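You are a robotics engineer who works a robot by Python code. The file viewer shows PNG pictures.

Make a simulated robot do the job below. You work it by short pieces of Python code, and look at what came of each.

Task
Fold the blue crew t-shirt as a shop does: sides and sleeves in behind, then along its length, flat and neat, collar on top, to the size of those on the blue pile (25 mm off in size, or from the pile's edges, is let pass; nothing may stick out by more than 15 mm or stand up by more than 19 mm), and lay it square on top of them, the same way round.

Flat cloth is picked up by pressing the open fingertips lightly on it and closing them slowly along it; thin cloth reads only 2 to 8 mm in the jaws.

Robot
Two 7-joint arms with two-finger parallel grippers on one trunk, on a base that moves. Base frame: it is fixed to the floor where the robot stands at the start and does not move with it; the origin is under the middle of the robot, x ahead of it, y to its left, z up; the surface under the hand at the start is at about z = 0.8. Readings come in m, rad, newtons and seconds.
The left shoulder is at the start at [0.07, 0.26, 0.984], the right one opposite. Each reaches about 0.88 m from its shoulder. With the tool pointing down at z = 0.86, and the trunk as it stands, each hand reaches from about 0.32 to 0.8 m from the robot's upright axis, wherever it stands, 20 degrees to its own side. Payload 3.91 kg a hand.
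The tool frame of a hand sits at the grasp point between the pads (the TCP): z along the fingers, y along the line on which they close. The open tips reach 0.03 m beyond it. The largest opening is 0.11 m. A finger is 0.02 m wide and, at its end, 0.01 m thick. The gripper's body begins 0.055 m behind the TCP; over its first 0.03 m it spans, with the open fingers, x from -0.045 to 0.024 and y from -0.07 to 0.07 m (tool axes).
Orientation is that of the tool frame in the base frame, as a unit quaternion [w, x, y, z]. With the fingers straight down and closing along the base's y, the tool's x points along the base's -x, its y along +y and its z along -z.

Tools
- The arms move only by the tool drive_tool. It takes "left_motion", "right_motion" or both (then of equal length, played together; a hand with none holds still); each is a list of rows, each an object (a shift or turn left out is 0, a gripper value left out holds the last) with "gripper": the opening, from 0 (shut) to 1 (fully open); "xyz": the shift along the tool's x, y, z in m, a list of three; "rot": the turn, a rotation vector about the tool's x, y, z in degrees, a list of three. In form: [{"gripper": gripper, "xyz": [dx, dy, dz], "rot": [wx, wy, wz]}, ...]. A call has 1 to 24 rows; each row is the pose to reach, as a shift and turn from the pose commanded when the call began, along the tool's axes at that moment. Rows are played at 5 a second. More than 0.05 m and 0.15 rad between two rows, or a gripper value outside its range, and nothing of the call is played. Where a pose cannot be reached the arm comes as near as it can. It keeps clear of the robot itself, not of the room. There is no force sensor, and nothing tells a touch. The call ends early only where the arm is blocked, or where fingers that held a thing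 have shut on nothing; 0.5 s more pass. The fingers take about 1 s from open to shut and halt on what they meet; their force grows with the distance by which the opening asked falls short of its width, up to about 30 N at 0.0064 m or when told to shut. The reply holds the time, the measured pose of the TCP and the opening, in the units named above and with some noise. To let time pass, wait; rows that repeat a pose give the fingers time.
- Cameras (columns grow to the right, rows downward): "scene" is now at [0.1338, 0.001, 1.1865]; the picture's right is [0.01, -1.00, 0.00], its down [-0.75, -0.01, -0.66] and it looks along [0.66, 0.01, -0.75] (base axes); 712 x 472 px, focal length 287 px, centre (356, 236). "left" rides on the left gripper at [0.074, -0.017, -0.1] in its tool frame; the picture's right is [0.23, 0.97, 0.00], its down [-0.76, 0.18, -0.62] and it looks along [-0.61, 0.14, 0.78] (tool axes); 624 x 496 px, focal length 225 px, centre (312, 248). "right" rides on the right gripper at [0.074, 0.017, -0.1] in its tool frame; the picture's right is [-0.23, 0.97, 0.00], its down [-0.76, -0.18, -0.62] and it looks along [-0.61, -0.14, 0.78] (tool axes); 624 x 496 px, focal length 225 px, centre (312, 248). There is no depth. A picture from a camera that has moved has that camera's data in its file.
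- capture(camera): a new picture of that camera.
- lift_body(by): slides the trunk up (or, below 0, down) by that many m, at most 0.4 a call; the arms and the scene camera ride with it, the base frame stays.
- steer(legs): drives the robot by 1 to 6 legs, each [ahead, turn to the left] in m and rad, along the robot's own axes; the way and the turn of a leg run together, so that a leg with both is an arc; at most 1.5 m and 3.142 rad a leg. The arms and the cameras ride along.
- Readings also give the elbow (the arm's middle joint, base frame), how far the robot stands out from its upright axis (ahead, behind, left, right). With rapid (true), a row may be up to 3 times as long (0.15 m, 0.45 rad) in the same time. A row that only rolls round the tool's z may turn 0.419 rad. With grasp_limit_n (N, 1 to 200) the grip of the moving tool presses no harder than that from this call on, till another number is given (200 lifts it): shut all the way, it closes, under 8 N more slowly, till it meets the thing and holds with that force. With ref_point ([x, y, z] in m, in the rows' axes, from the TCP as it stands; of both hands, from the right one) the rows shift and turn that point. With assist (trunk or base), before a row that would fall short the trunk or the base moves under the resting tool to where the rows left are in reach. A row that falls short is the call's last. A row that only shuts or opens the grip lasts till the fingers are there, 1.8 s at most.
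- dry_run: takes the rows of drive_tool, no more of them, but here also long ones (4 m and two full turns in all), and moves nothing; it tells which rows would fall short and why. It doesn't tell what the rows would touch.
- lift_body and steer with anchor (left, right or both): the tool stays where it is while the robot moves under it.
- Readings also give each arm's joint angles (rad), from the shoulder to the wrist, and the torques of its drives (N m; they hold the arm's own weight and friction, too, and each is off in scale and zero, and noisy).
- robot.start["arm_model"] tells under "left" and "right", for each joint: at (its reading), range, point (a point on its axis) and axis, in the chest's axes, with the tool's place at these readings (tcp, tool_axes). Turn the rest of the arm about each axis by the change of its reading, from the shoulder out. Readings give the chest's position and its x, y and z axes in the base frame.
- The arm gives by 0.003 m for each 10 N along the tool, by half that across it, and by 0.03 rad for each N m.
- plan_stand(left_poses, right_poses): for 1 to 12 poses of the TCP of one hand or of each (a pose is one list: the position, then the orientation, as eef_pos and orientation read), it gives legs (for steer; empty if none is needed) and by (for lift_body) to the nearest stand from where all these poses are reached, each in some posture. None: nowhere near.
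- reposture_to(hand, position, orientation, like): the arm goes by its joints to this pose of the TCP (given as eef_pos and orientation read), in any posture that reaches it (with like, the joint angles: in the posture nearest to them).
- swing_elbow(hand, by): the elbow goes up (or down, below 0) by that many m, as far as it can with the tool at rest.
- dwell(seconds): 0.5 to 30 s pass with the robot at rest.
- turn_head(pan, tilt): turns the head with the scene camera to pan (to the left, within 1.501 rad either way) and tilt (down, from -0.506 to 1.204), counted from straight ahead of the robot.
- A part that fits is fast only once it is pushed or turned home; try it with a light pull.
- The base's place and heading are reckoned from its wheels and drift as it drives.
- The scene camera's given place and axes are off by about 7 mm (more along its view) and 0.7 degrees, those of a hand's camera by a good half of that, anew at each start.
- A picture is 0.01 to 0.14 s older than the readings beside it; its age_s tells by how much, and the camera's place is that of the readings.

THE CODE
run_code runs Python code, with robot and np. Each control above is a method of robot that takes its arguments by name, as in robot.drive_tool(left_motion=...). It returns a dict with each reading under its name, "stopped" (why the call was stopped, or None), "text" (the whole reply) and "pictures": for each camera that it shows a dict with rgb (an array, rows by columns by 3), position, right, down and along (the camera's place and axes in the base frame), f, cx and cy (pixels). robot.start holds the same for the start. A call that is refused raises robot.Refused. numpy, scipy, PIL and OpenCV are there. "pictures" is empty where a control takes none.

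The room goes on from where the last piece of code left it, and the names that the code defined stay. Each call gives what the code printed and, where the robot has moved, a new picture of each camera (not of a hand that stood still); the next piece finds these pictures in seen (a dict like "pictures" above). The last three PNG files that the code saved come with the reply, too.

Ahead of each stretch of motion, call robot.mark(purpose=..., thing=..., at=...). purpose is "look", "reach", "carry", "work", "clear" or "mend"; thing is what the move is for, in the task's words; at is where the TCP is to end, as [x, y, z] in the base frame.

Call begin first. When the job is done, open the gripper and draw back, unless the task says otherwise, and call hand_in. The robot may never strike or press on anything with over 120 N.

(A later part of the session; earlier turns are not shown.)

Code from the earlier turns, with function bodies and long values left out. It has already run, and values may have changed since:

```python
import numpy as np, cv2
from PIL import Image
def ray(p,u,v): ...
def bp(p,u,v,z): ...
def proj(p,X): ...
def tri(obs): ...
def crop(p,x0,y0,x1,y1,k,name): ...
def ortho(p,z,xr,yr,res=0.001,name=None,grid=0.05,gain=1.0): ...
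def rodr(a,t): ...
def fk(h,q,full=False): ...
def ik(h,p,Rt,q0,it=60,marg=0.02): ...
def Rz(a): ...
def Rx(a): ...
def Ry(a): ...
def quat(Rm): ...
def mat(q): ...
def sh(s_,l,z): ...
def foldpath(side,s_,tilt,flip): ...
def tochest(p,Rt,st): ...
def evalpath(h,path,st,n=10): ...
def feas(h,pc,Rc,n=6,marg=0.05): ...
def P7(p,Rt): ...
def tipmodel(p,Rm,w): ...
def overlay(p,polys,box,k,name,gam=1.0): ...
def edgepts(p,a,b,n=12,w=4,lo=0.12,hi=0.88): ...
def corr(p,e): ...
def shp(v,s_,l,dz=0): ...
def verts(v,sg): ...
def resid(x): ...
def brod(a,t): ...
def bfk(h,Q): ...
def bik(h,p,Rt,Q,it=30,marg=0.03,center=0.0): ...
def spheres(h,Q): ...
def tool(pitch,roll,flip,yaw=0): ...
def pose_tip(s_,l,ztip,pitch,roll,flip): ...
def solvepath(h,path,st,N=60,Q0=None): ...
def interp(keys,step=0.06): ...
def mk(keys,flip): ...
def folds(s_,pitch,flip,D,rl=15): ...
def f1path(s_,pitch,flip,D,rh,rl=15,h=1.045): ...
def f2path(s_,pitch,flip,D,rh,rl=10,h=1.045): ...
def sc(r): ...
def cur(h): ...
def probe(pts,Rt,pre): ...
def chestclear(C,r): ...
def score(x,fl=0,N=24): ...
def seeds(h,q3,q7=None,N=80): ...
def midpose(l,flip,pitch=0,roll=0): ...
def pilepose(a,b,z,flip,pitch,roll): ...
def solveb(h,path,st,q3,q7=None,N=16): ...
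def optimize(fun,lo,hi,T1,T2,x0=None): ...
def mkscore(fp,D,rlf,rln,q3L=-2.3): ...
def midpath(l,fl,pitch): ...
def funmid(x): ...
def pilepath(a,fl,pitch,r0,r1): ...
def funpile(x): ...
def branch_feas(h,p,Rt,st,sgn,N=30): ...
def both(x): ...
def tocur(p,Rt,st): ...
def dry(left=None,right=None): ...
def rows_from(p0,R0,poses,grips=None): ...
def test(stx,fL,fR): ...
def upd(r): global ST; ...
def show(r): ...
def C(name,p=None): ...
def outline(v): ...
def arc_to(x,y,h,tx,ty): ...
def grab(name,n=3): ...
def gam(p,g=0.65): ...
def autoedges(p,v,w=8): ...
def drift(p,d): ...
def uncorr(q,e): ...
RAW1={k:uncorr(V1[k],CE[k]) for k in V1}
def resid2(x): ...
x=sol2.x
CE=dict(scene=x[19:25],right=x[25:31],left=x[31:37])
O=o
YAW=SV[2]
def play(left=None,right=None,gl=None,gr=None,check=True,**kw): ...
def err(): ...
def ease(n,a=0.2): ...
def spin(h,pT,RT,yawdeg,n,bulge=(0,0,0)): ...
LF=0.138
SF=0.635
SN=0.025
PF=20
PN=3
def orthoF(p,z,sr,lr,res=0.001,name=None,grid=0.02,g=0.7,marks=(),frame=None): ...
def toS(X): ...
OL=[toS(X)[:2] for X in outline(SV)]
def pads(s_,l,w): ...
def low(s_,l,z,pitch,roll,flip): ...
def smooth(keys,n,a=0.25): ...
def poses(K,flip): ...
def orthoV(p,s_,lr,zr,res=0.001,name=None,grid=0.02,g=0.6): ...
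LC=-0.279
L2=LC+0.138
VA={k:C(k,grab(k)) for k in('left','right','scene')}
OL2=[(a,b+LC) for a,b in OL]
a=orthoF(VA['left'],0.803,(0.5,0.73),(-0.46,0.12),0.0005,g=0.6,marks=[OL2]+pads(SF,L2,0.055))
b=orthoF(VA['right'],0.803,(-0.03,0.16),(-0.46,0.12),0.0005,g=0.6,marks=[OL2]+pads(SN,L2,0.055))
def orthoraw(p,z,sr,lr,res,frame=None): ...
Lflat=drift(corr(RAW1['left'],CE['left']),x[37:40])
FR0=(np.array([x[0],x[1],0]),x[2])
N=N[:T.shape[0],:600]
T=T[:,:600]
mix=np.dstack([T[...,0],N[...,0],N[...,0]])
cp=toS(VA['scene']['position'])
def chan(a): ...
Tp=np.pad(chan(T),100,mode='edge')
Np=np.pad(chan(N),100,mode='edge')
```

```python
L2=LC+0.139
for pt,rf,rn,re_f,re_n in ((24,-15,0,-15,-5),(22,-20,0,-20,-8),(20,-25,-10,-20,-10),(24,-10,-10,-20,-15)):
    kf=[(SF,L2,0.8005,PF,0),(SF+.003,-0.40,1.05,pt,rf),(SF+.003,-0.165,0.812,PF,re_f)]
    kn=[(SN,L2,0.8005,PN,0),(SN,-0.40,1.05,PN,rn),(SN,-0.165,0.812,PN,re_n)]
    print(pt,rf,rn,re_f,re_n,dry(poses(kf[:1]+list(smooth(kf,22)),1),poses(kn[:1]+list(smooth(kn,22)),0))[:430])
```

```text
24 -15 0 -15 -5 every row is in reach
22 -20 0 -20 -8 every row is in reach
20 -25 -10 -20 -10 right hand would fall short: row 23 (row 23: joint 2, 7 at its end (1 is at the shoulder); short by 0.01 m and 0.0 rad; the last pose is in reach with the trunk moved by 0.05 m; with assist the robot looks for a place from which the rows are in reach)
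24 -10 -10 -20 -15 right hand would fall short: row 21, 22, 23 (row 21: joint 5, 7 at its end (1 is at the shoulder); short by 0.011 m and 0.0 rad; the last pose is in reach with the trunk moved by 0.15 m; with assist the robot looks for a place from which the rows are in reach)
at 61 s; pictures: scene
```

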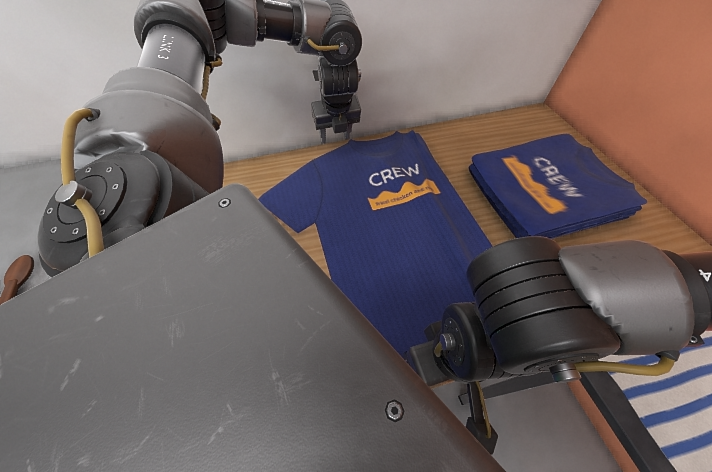

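```python
zs=[0.85,0.832,0.818,0.809,0.804,0.801,0.8]
ws=list(np.arange(0.0515,0.012,-0.0035))+[0,0]
zc=list(np.linspace(0.8,0.8008,len(ws)))
g=[0.5]*len(zs)+[w/0.11 for w in ws]
r=play([low(SF,L2,z,PF,0,1) for z in zs+zc],[low(SN,L2,z,PN,0,0) for z in zs+zc],g,g);err()
V={k:C(k,grab(k)) for k in('left','right')}
Image.fromarray(overlay(V['right'],[],(200,130,420,290),4,None,0.6)).save('c1.png')
```

```text
left err mm [-1.1 -0.2  2.1] deg [ 0.3 -0.4 -0.1] w 0.0052 q [1.698, 1.084, -2.147, 1.576, -1.129, -0.297, 0.058] tau [15.68, -2.41, 5.92, -1.89, -0.2, -0.23, -0.19]
right err mm [ 0.3 -0.5  1.5] deg [-0.2 -0.1  0. ] w 0.0046 q [1.595, -0.342, -1.953, 2.176, -1.222, -0.253, 2.911] tau [10.95, -0.11, 7.11, 1.16, 0.04, 0.07, 0.02]
at 74 s; pictures: scene, right, left, c1.png
```

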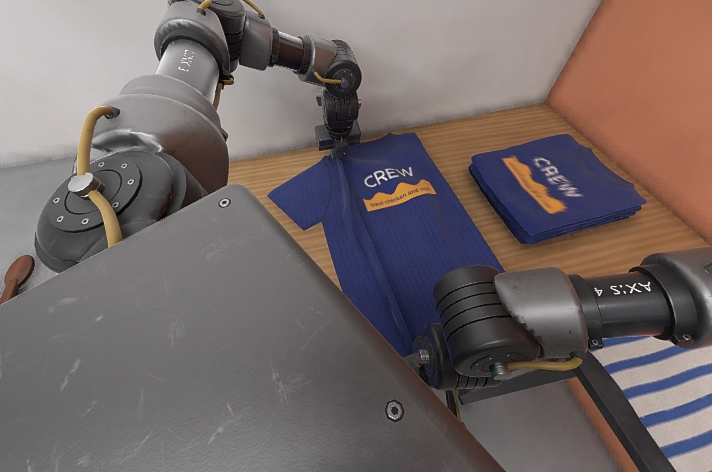

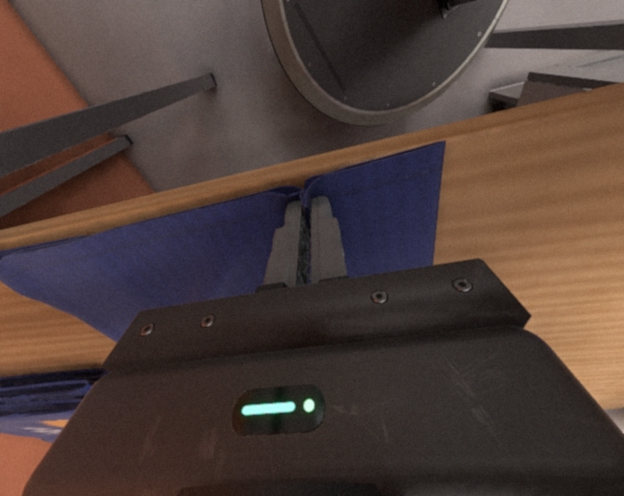

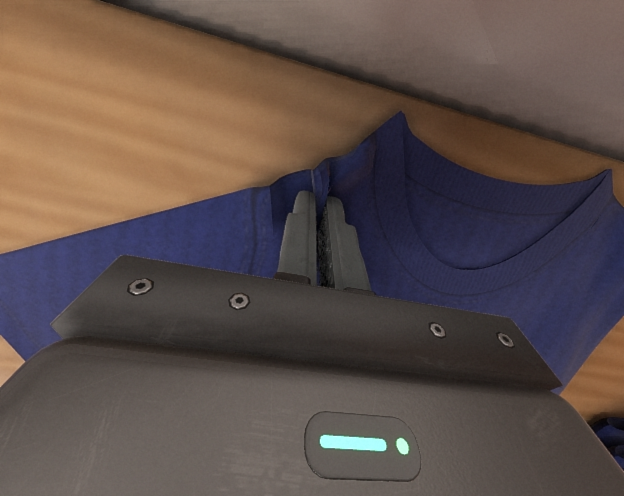

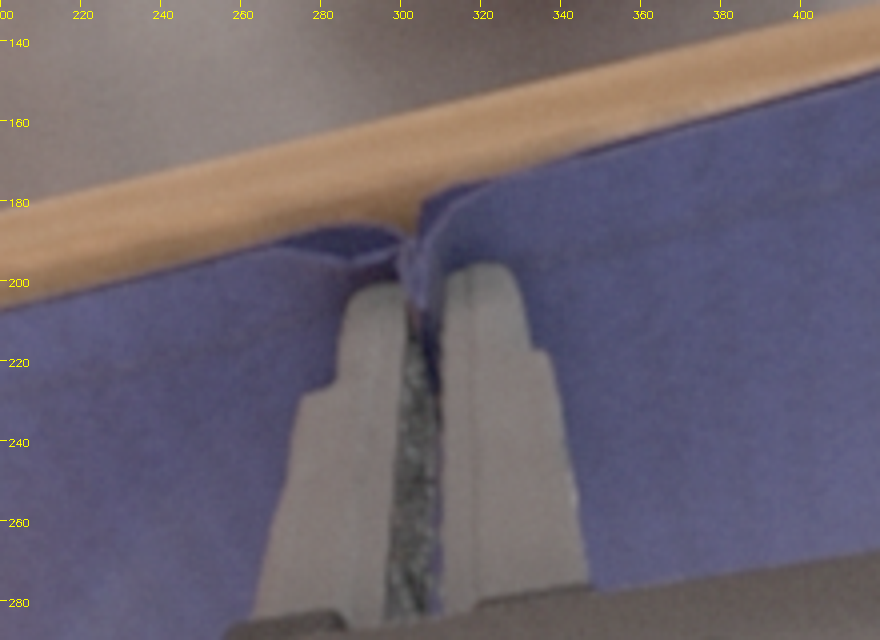

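```python
VB={k:C(k,grab(k)) for k in('left','right','scene')}
orthoF(VB['scene'],0.803,(-0.05,0.72),(-0.5,0.15),0.0008,name='o.png',g=0.6,marks=[OL2]);
a=orthoF(VB['left'],0.803,(0.5,0.73),(-0.46,0.12),0.0005,g=0.6,marks=[OL2]+pads(SF,L2,0.055))
b=orthoF(VB['right'],0.803,(-0.03,0.16),(-0.46,0.12),0.0005,g=0.6,marks=[OL2]+pads(SN,L2,0.055))
Image.fromarray(np.vstack([a,b])).save('o2.png')
a=overlay(VB['right'],[],(255,160,355,235),10,None,0.5);b=overlay(VB['left'],[],(265,145,365,220),10,None,0.5)
Image.fromarray(np.vstack([a,b])).save('c1.png')
```

```text
at 74 s; pictures: o.png, o2.png, c1.png
```

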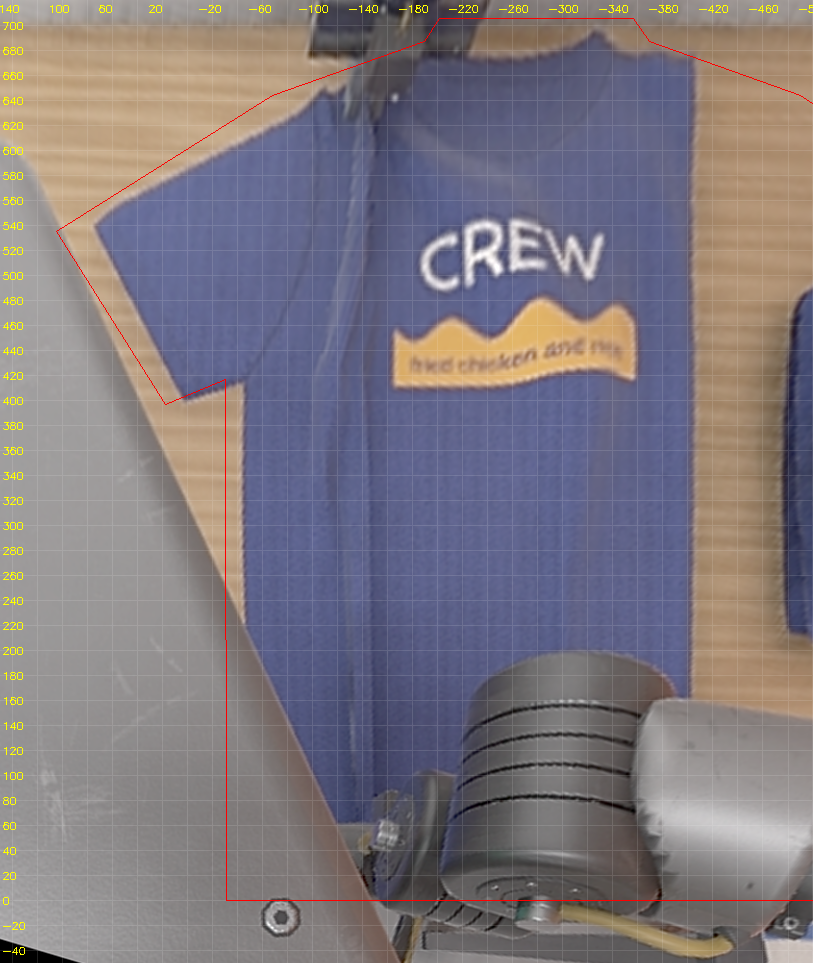

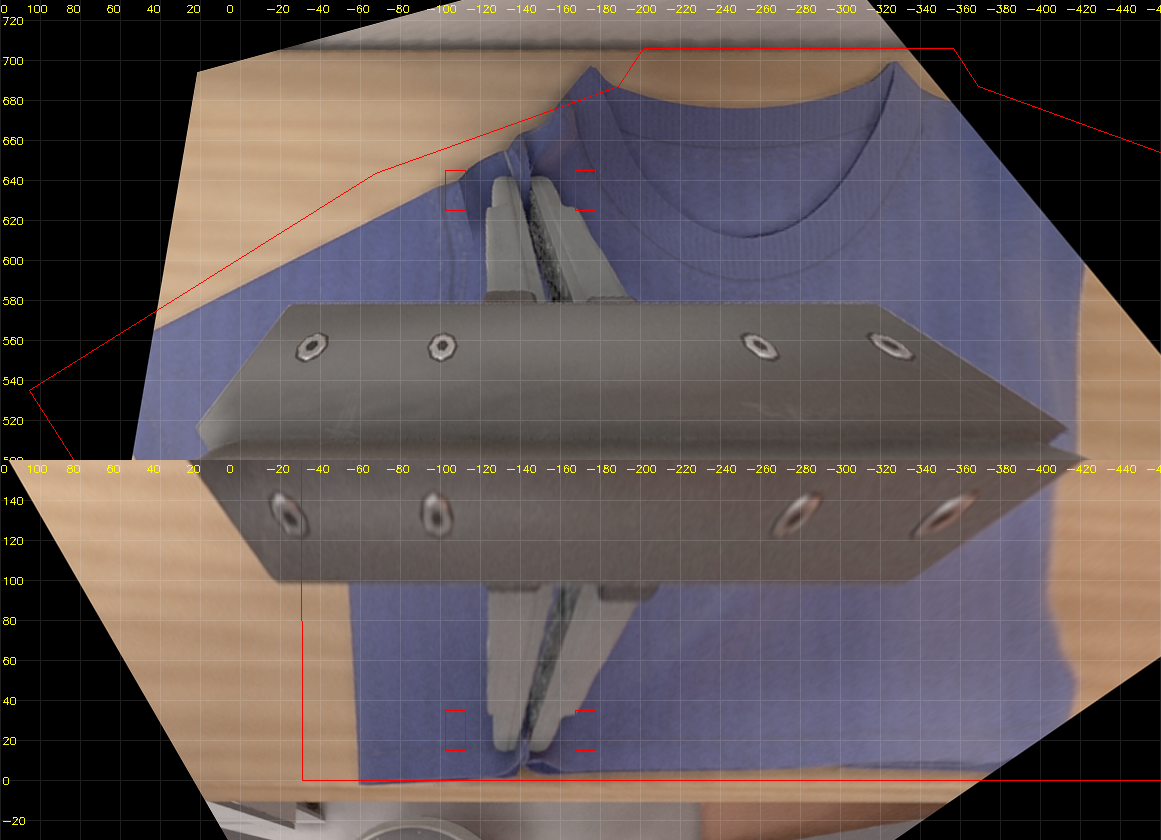

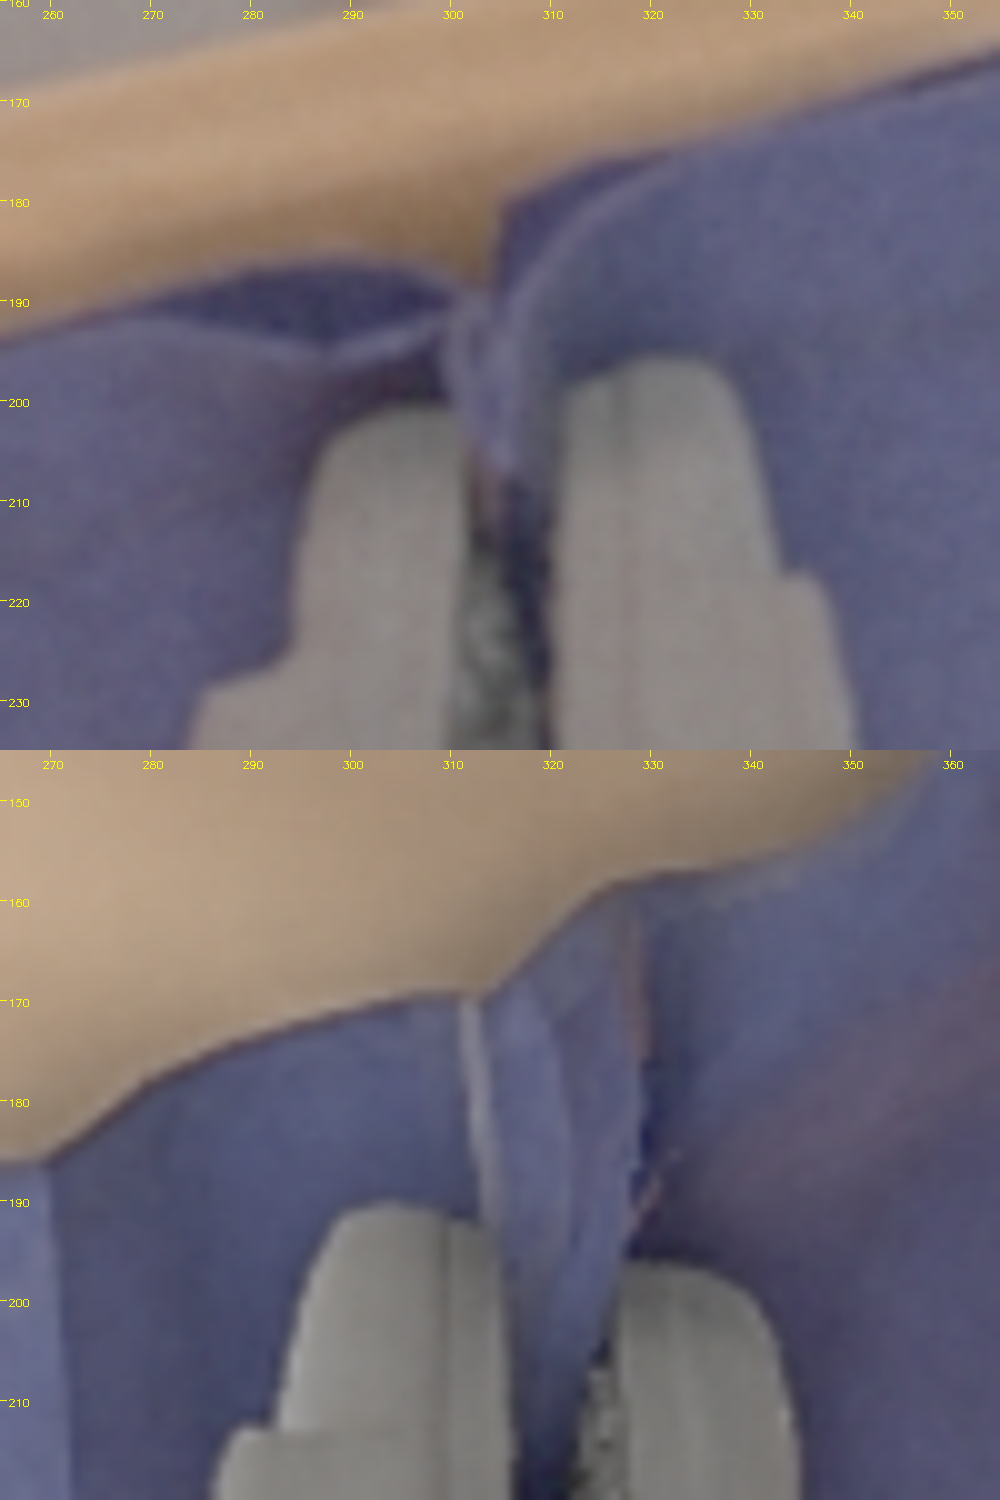

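```python
robot.mark(purpose="work",thing="blue crew t-shirt, fold left side and sleeve behind",at=[float(v) for v in low(SF,-0.165,0.812,PF,-20,1)[0]])
prof=[(L2,0.8008,0),(L2-0.008,0.822,0.08),(L2-0.05,0.87,0.27),(-0.29,0.962,0.62),(-0.395,1.052,1)]
kf=[(SF+.004*min(1,3*t),l,z,PF+3*t,-15*t) for l,z,t in prof]
kn=[(SN,l,z,PN,0) for l,z,t in prof]
r=play(poses(smooth(kf,22),1),poses(smooth(kn,22),0));err()
```

```text
left err mm [-0.9 -0.2  0.8] deg [ 0.2 -0.2  0.2] w 0.0049 q [1.953, 0.534, -2.035, 0.815, -1.288, 0.056, -0.103] tau [23.74, -3.14, 5.44, -4.41, 0.81, -0.75, -0.04]
right err mm [-0.6 -1.  -0.2] deg [-0.2 -0.1  0. ] w 0.0046 q [2.176, 0.206, -1.883, 1.843, -1.182, 0.492, 2.091] tau [14.79, 1.62, 8.7, -3.06, -0.09, 0.05, 0.07]
at 79 s; pictures: scene, right, left
```

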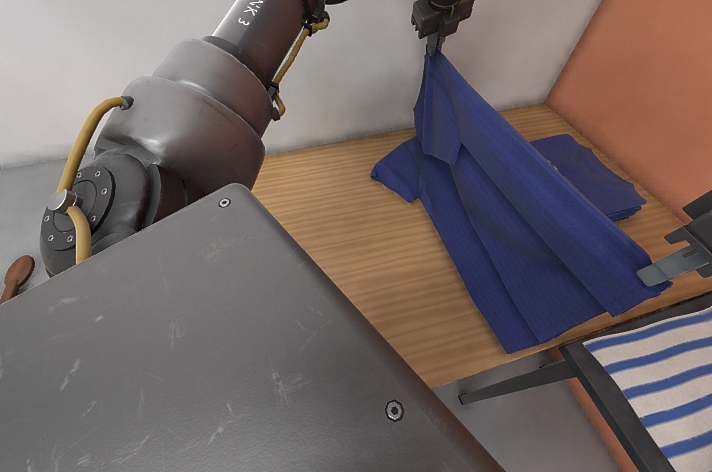

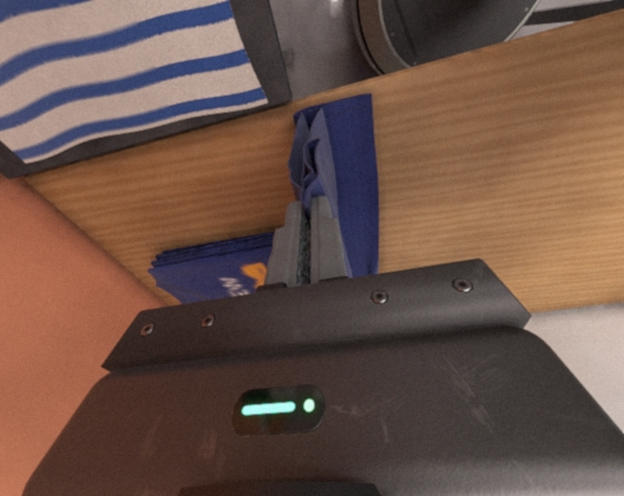

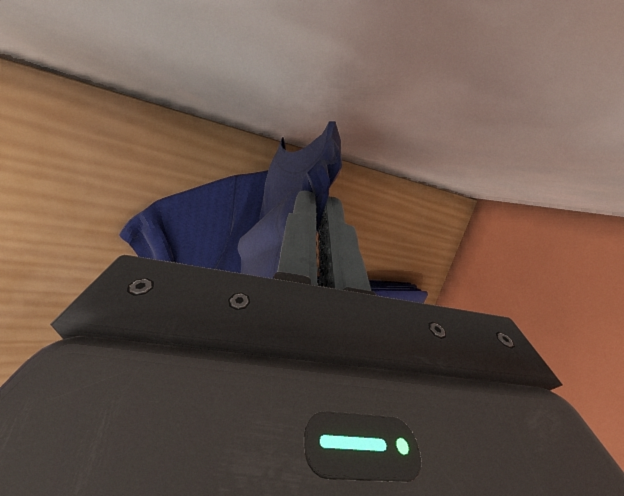

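```python
VC={k:C(k,grab(k)) for k in('left','right','scene')}
Image.fromarray(overlay(VC['scene'],[],(355,40,525,230),7,None,0.5)).save('c1.png')
Image.fromarray(overlay(VC['left'],[],(105,110,365,290),5,None,0.5)).save('c2.png')
a=overlay(VC['scene'],[],(440,150,690,370),4,None,0.5);b=overlay(VC['right'],[],(270,80,390,300),4,None,0.5)
Image.fromarray(np.hstack([a,b])).save('c3.png')
```

```text
at 80 s; pictures: c1.png, c2.png, c3.png
```

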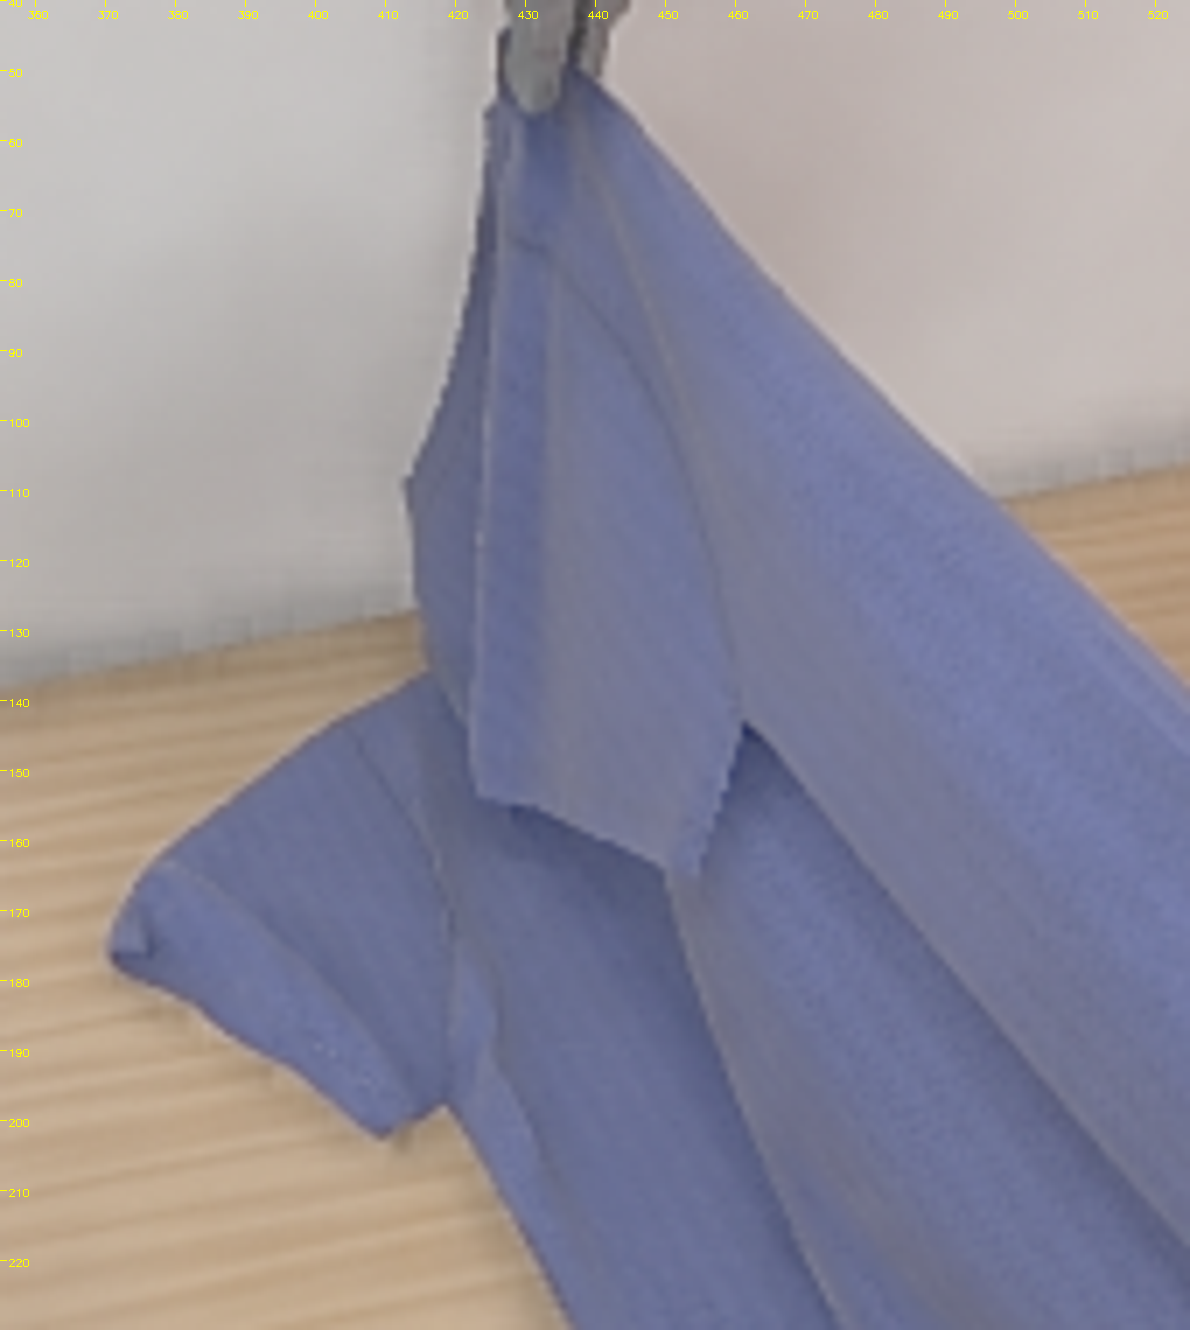

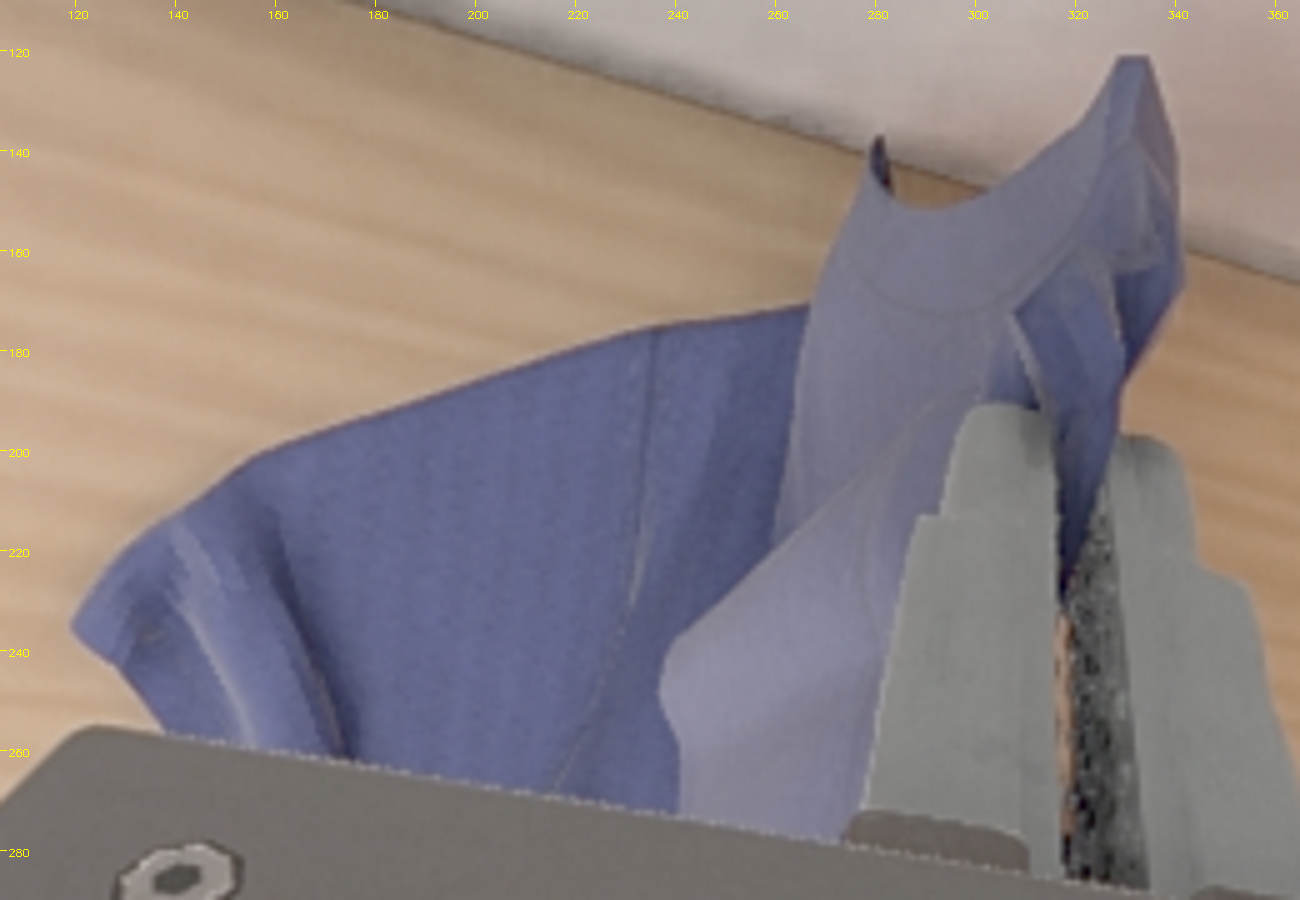

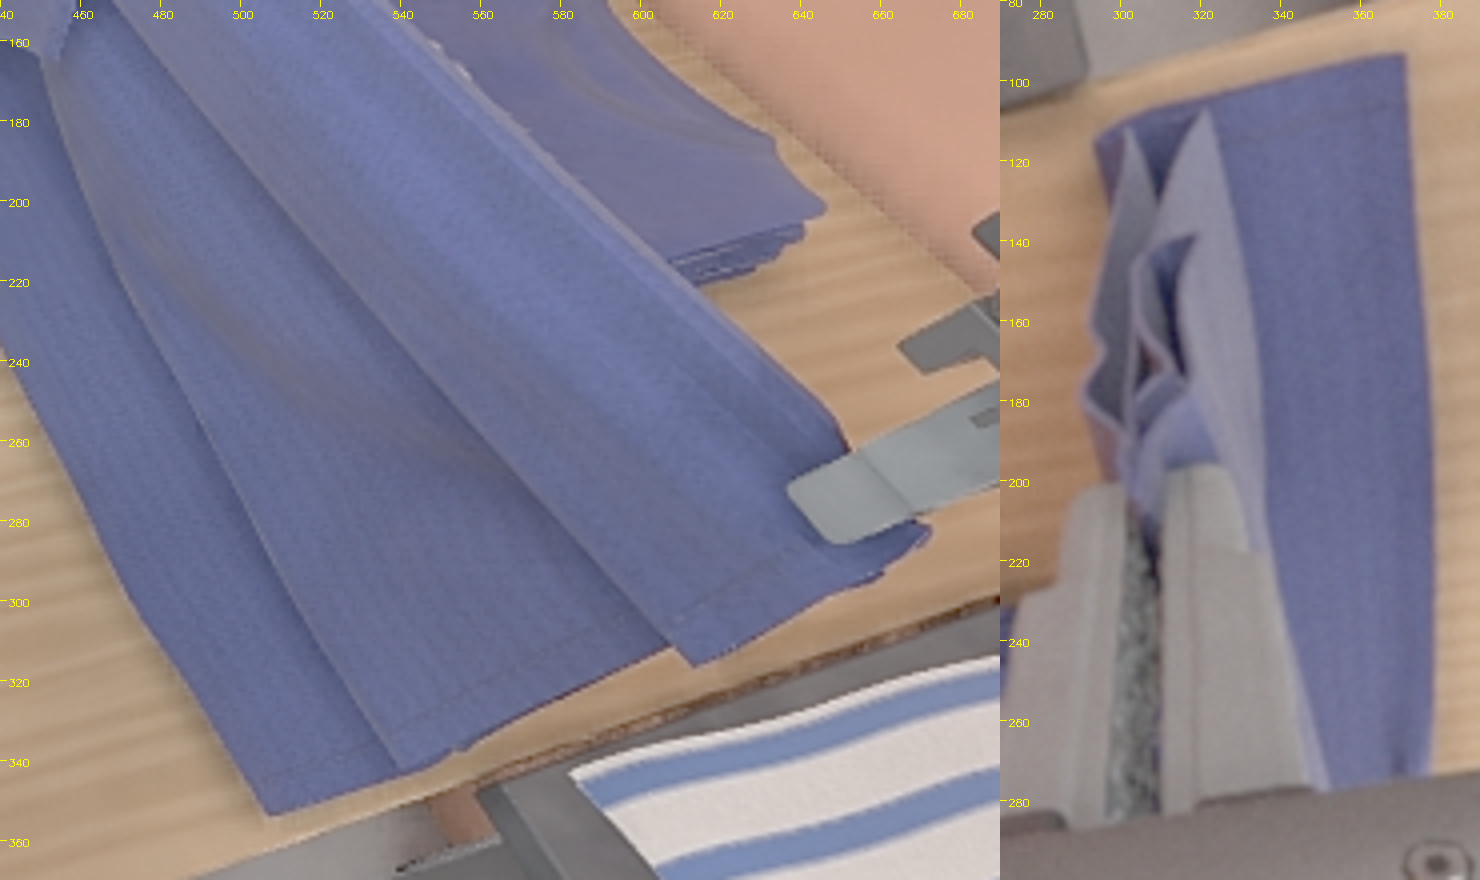

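```python
l0=-0.417
MIR=[(a,l0+(-b-LF)) for a,b in OL if b<-LF]
orthoF(VC['scene'],0.803,(-0.05,0.72),(-0.5,-0.05),0.0007,name='o.png',g=0.5,marks=[MIR]);
orthoF(VC['left'],0.803,(0.48,0.73),(-0.48,-0.1),0.0004,name='o2.png',g=0.5,marks=[MIR]);
orthoF(VC['right'],0.803,(-0.03,0.3),(-0.48,-0.2),0.0005,name='o3.png',g=0.5,marks=[MIR]);
for n,(u,v) in dict(tip=(423,153.5),low=(451,164.5),pit=(461,143),hemc=(613.5,316.5),collar=(413,108.5)).items():
    o_,d_=ray(VC['scene'],u,v);o_=toS(o_);d_=d_@Rz(YAW)
    print(n,[np.round(o_+d_*(l-o_[1])/d_[1],3) for l in(-0.36,-0.38,-0.40)])
```

```text
tip [array([ 0.528, -0.36 ,  0.848]), array([ 0.559, -0.38 ,  0.818]), array([ 0.59 , -0.4  ,  0.788])]
low [array([ 0.403, -0.36 ,  0.916]), array([ 0.427, -0.38 ,  0.89 ]), array([ 0.451, -0.4  ,  0.865])]
pit [array([ 0.396, -0.36 ,  0.981]), array([ 0.419, -0.38 ,  0.959]), array([ 0.443, -0.4  ,  0.937])]
hemc [array([ 0.   , -0.36 ,  1.005]), array([ 0.002, -0.38 ,  0.985]), array([ 0.003, -0.4  ,  0.964])]
collar [array([ 0.628, -0.36 ,  0.921]), array([ 0.665, -0.38 ,  0.895]), array([ 0.702, -0.4  ,  0.87 ])]
at 80 s; pictures: o.png, o2.png, o3.png
```

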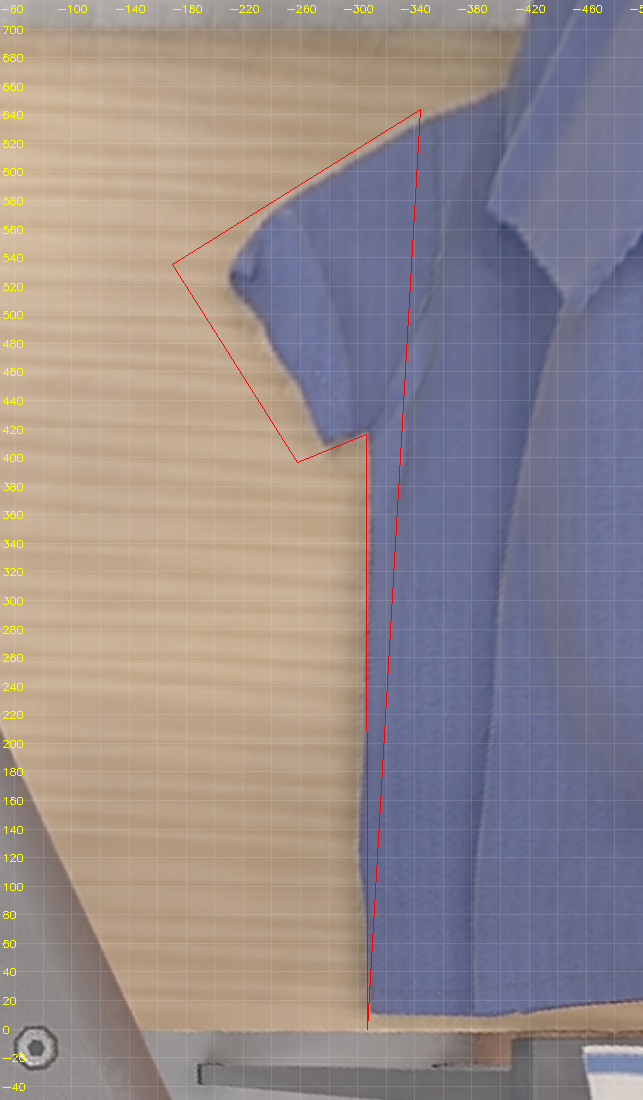

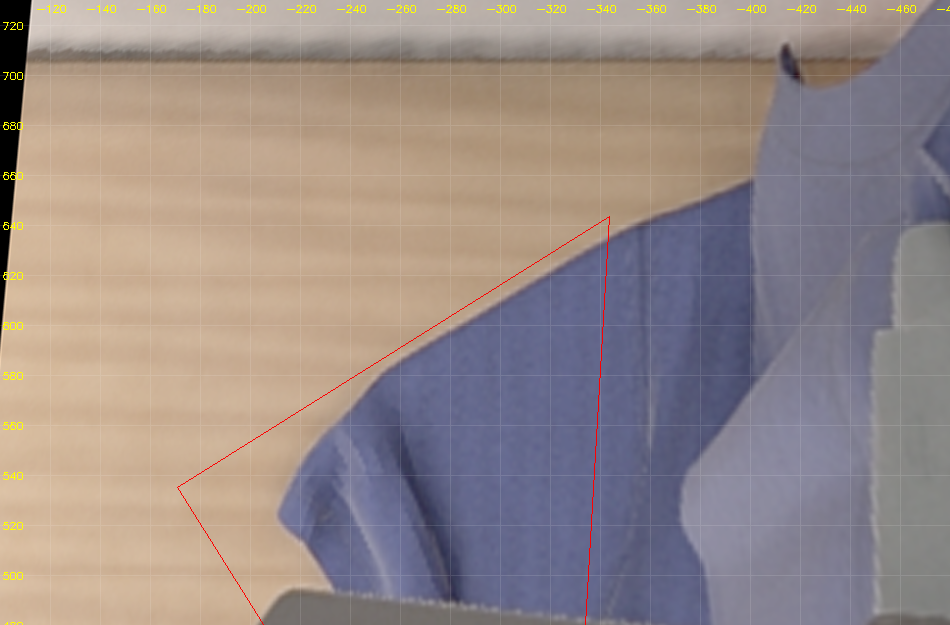

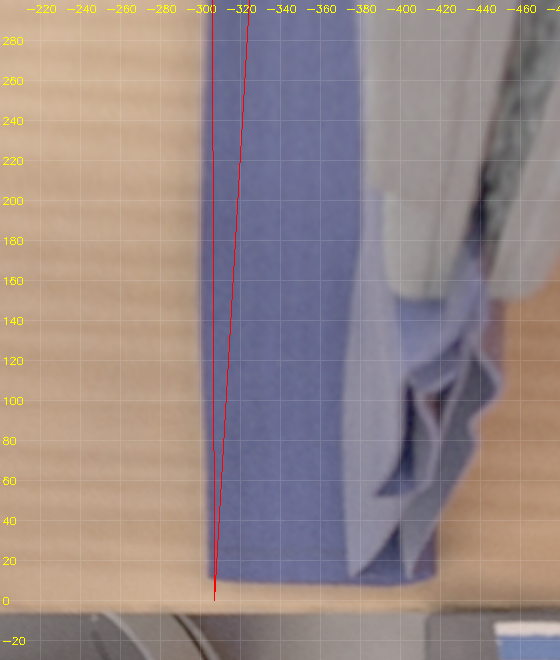

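```python
prof=[(-0.395,1.052,0),(-0.372,1.034,0.08),(-0.338,1.0,0.22),(-0.268,0.907,0.58),(-0.246,0.883,0.68),(-0.192,0.832,0.9),(-0.166,0.814,1)]
kf=[(SF+.004,l,z,PF+3*(1-t),-15-7*t) for l,z,t in prof]
kn=[(SN,l,z,PN,-8*t) for l,z,t in prof]
r=play(poses(smooth(kf,24),1),poses(smooth(kn,24),0));err()
VD={k:C(k,grab(k)) for k in('left','right','scene')}
orthoF(VD['scene'],0.806,(-0.05,0.72),(-0.5,-0.05),0.0007,name='o.png',g=0.55);
Image.fromarray(overlay(VD['right'],[],(0,130,400,330),3,None,0.5)).save('c1.png')
```

```text
left err mm [-0.5  0.5  0.2] deg [ 0.2 -0.1  0.1] w 0.0049 q [1.663, 1.314, -2.082, 1.723, -0.75, -0.374, -0.052] tau [13.3, -1.69, 7.47, -1.67, 0.58, -0.26, -0.06]
right err mm [-0.3 -1.3  0. ] deg [ 0.1  0.1 -0. ] w 0.0046 q [1.691, -0.407, -1.972, 2.201, -1.269, -0.237, 3.005] tau [11.56, 2.23, 8.42, 1.28, -0.31, 0.25, 0.06]
at 86 s; pictures: scene, right, left, o.png, c1.png
```

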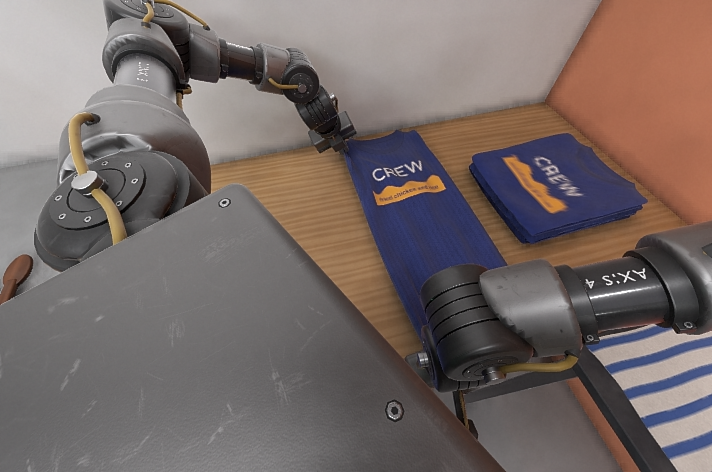

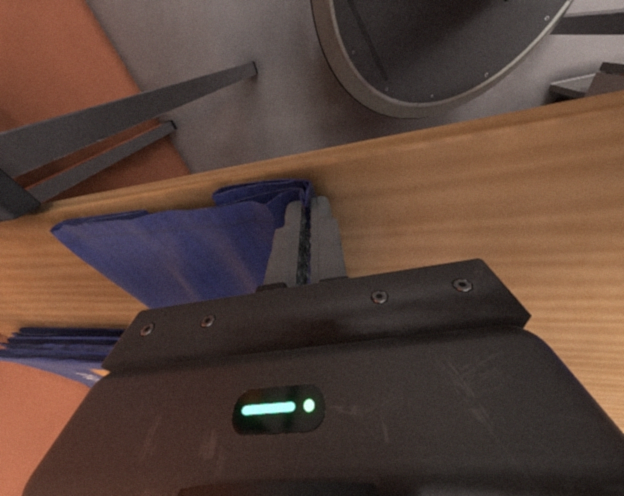

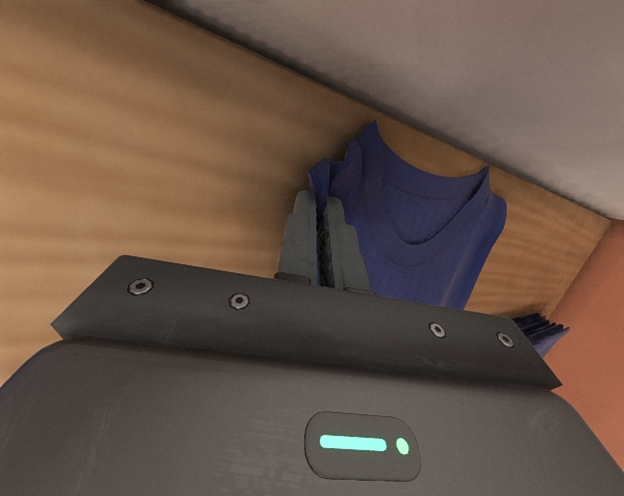

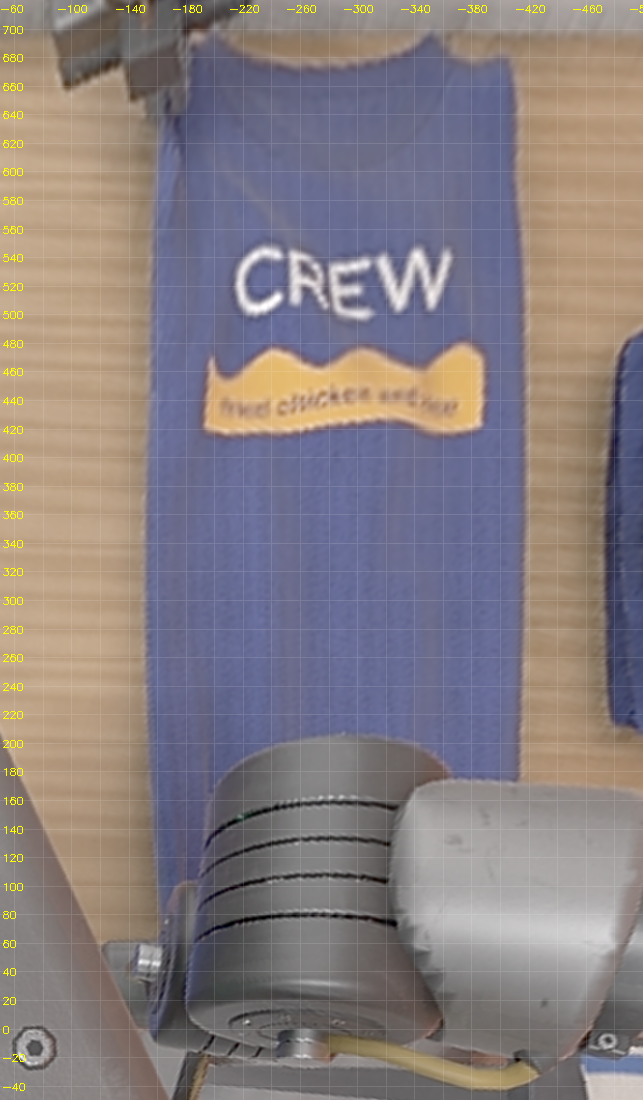

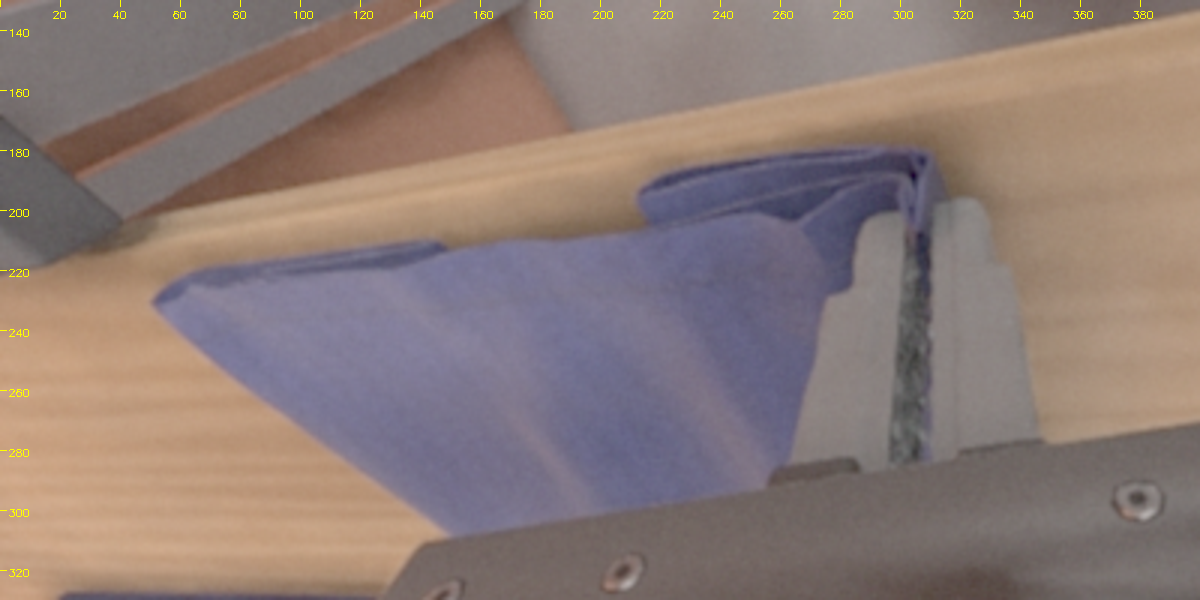

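```python
a=orthoF(VD['left'],0.806,(0.52,0.73),(-0.46,-0.08),0.0004,g=0.5)
b=orthoF(VD['right'],0.806,(-0.03,0.16),(-0.46,-0.08),0.0004,g=0.5)
Image.fromarray(np.vstack([a,b])).save('o2.png')
Image.fromarray(overlay(VD['scene'],[],(320,115,520,300),6,None,0.5)).save('c1.png')
for rn in (-8,-4,0):
    print(rn,dry([low(SF+.004,l,0.813,PF,-24,1) for l in(-0.16,-0.155,-0.15)],[low(SN,l,0.813,PN,rn,0) for l in(-0.16,-0.155,-0.15)])[:200])
```

```text
-8 right hand would fall short: row 3 (row 3: joint 2, 7 at its end (1 is at the shoulder); short by 0.007 m and 0.0 rad; the last pose is in reach with the trunk moved by 0.05 m; with assist the robot l
-4 every row is in reach
0 every row is in reach
at 90 s; pictures: scene, o2.png, c1.png
```

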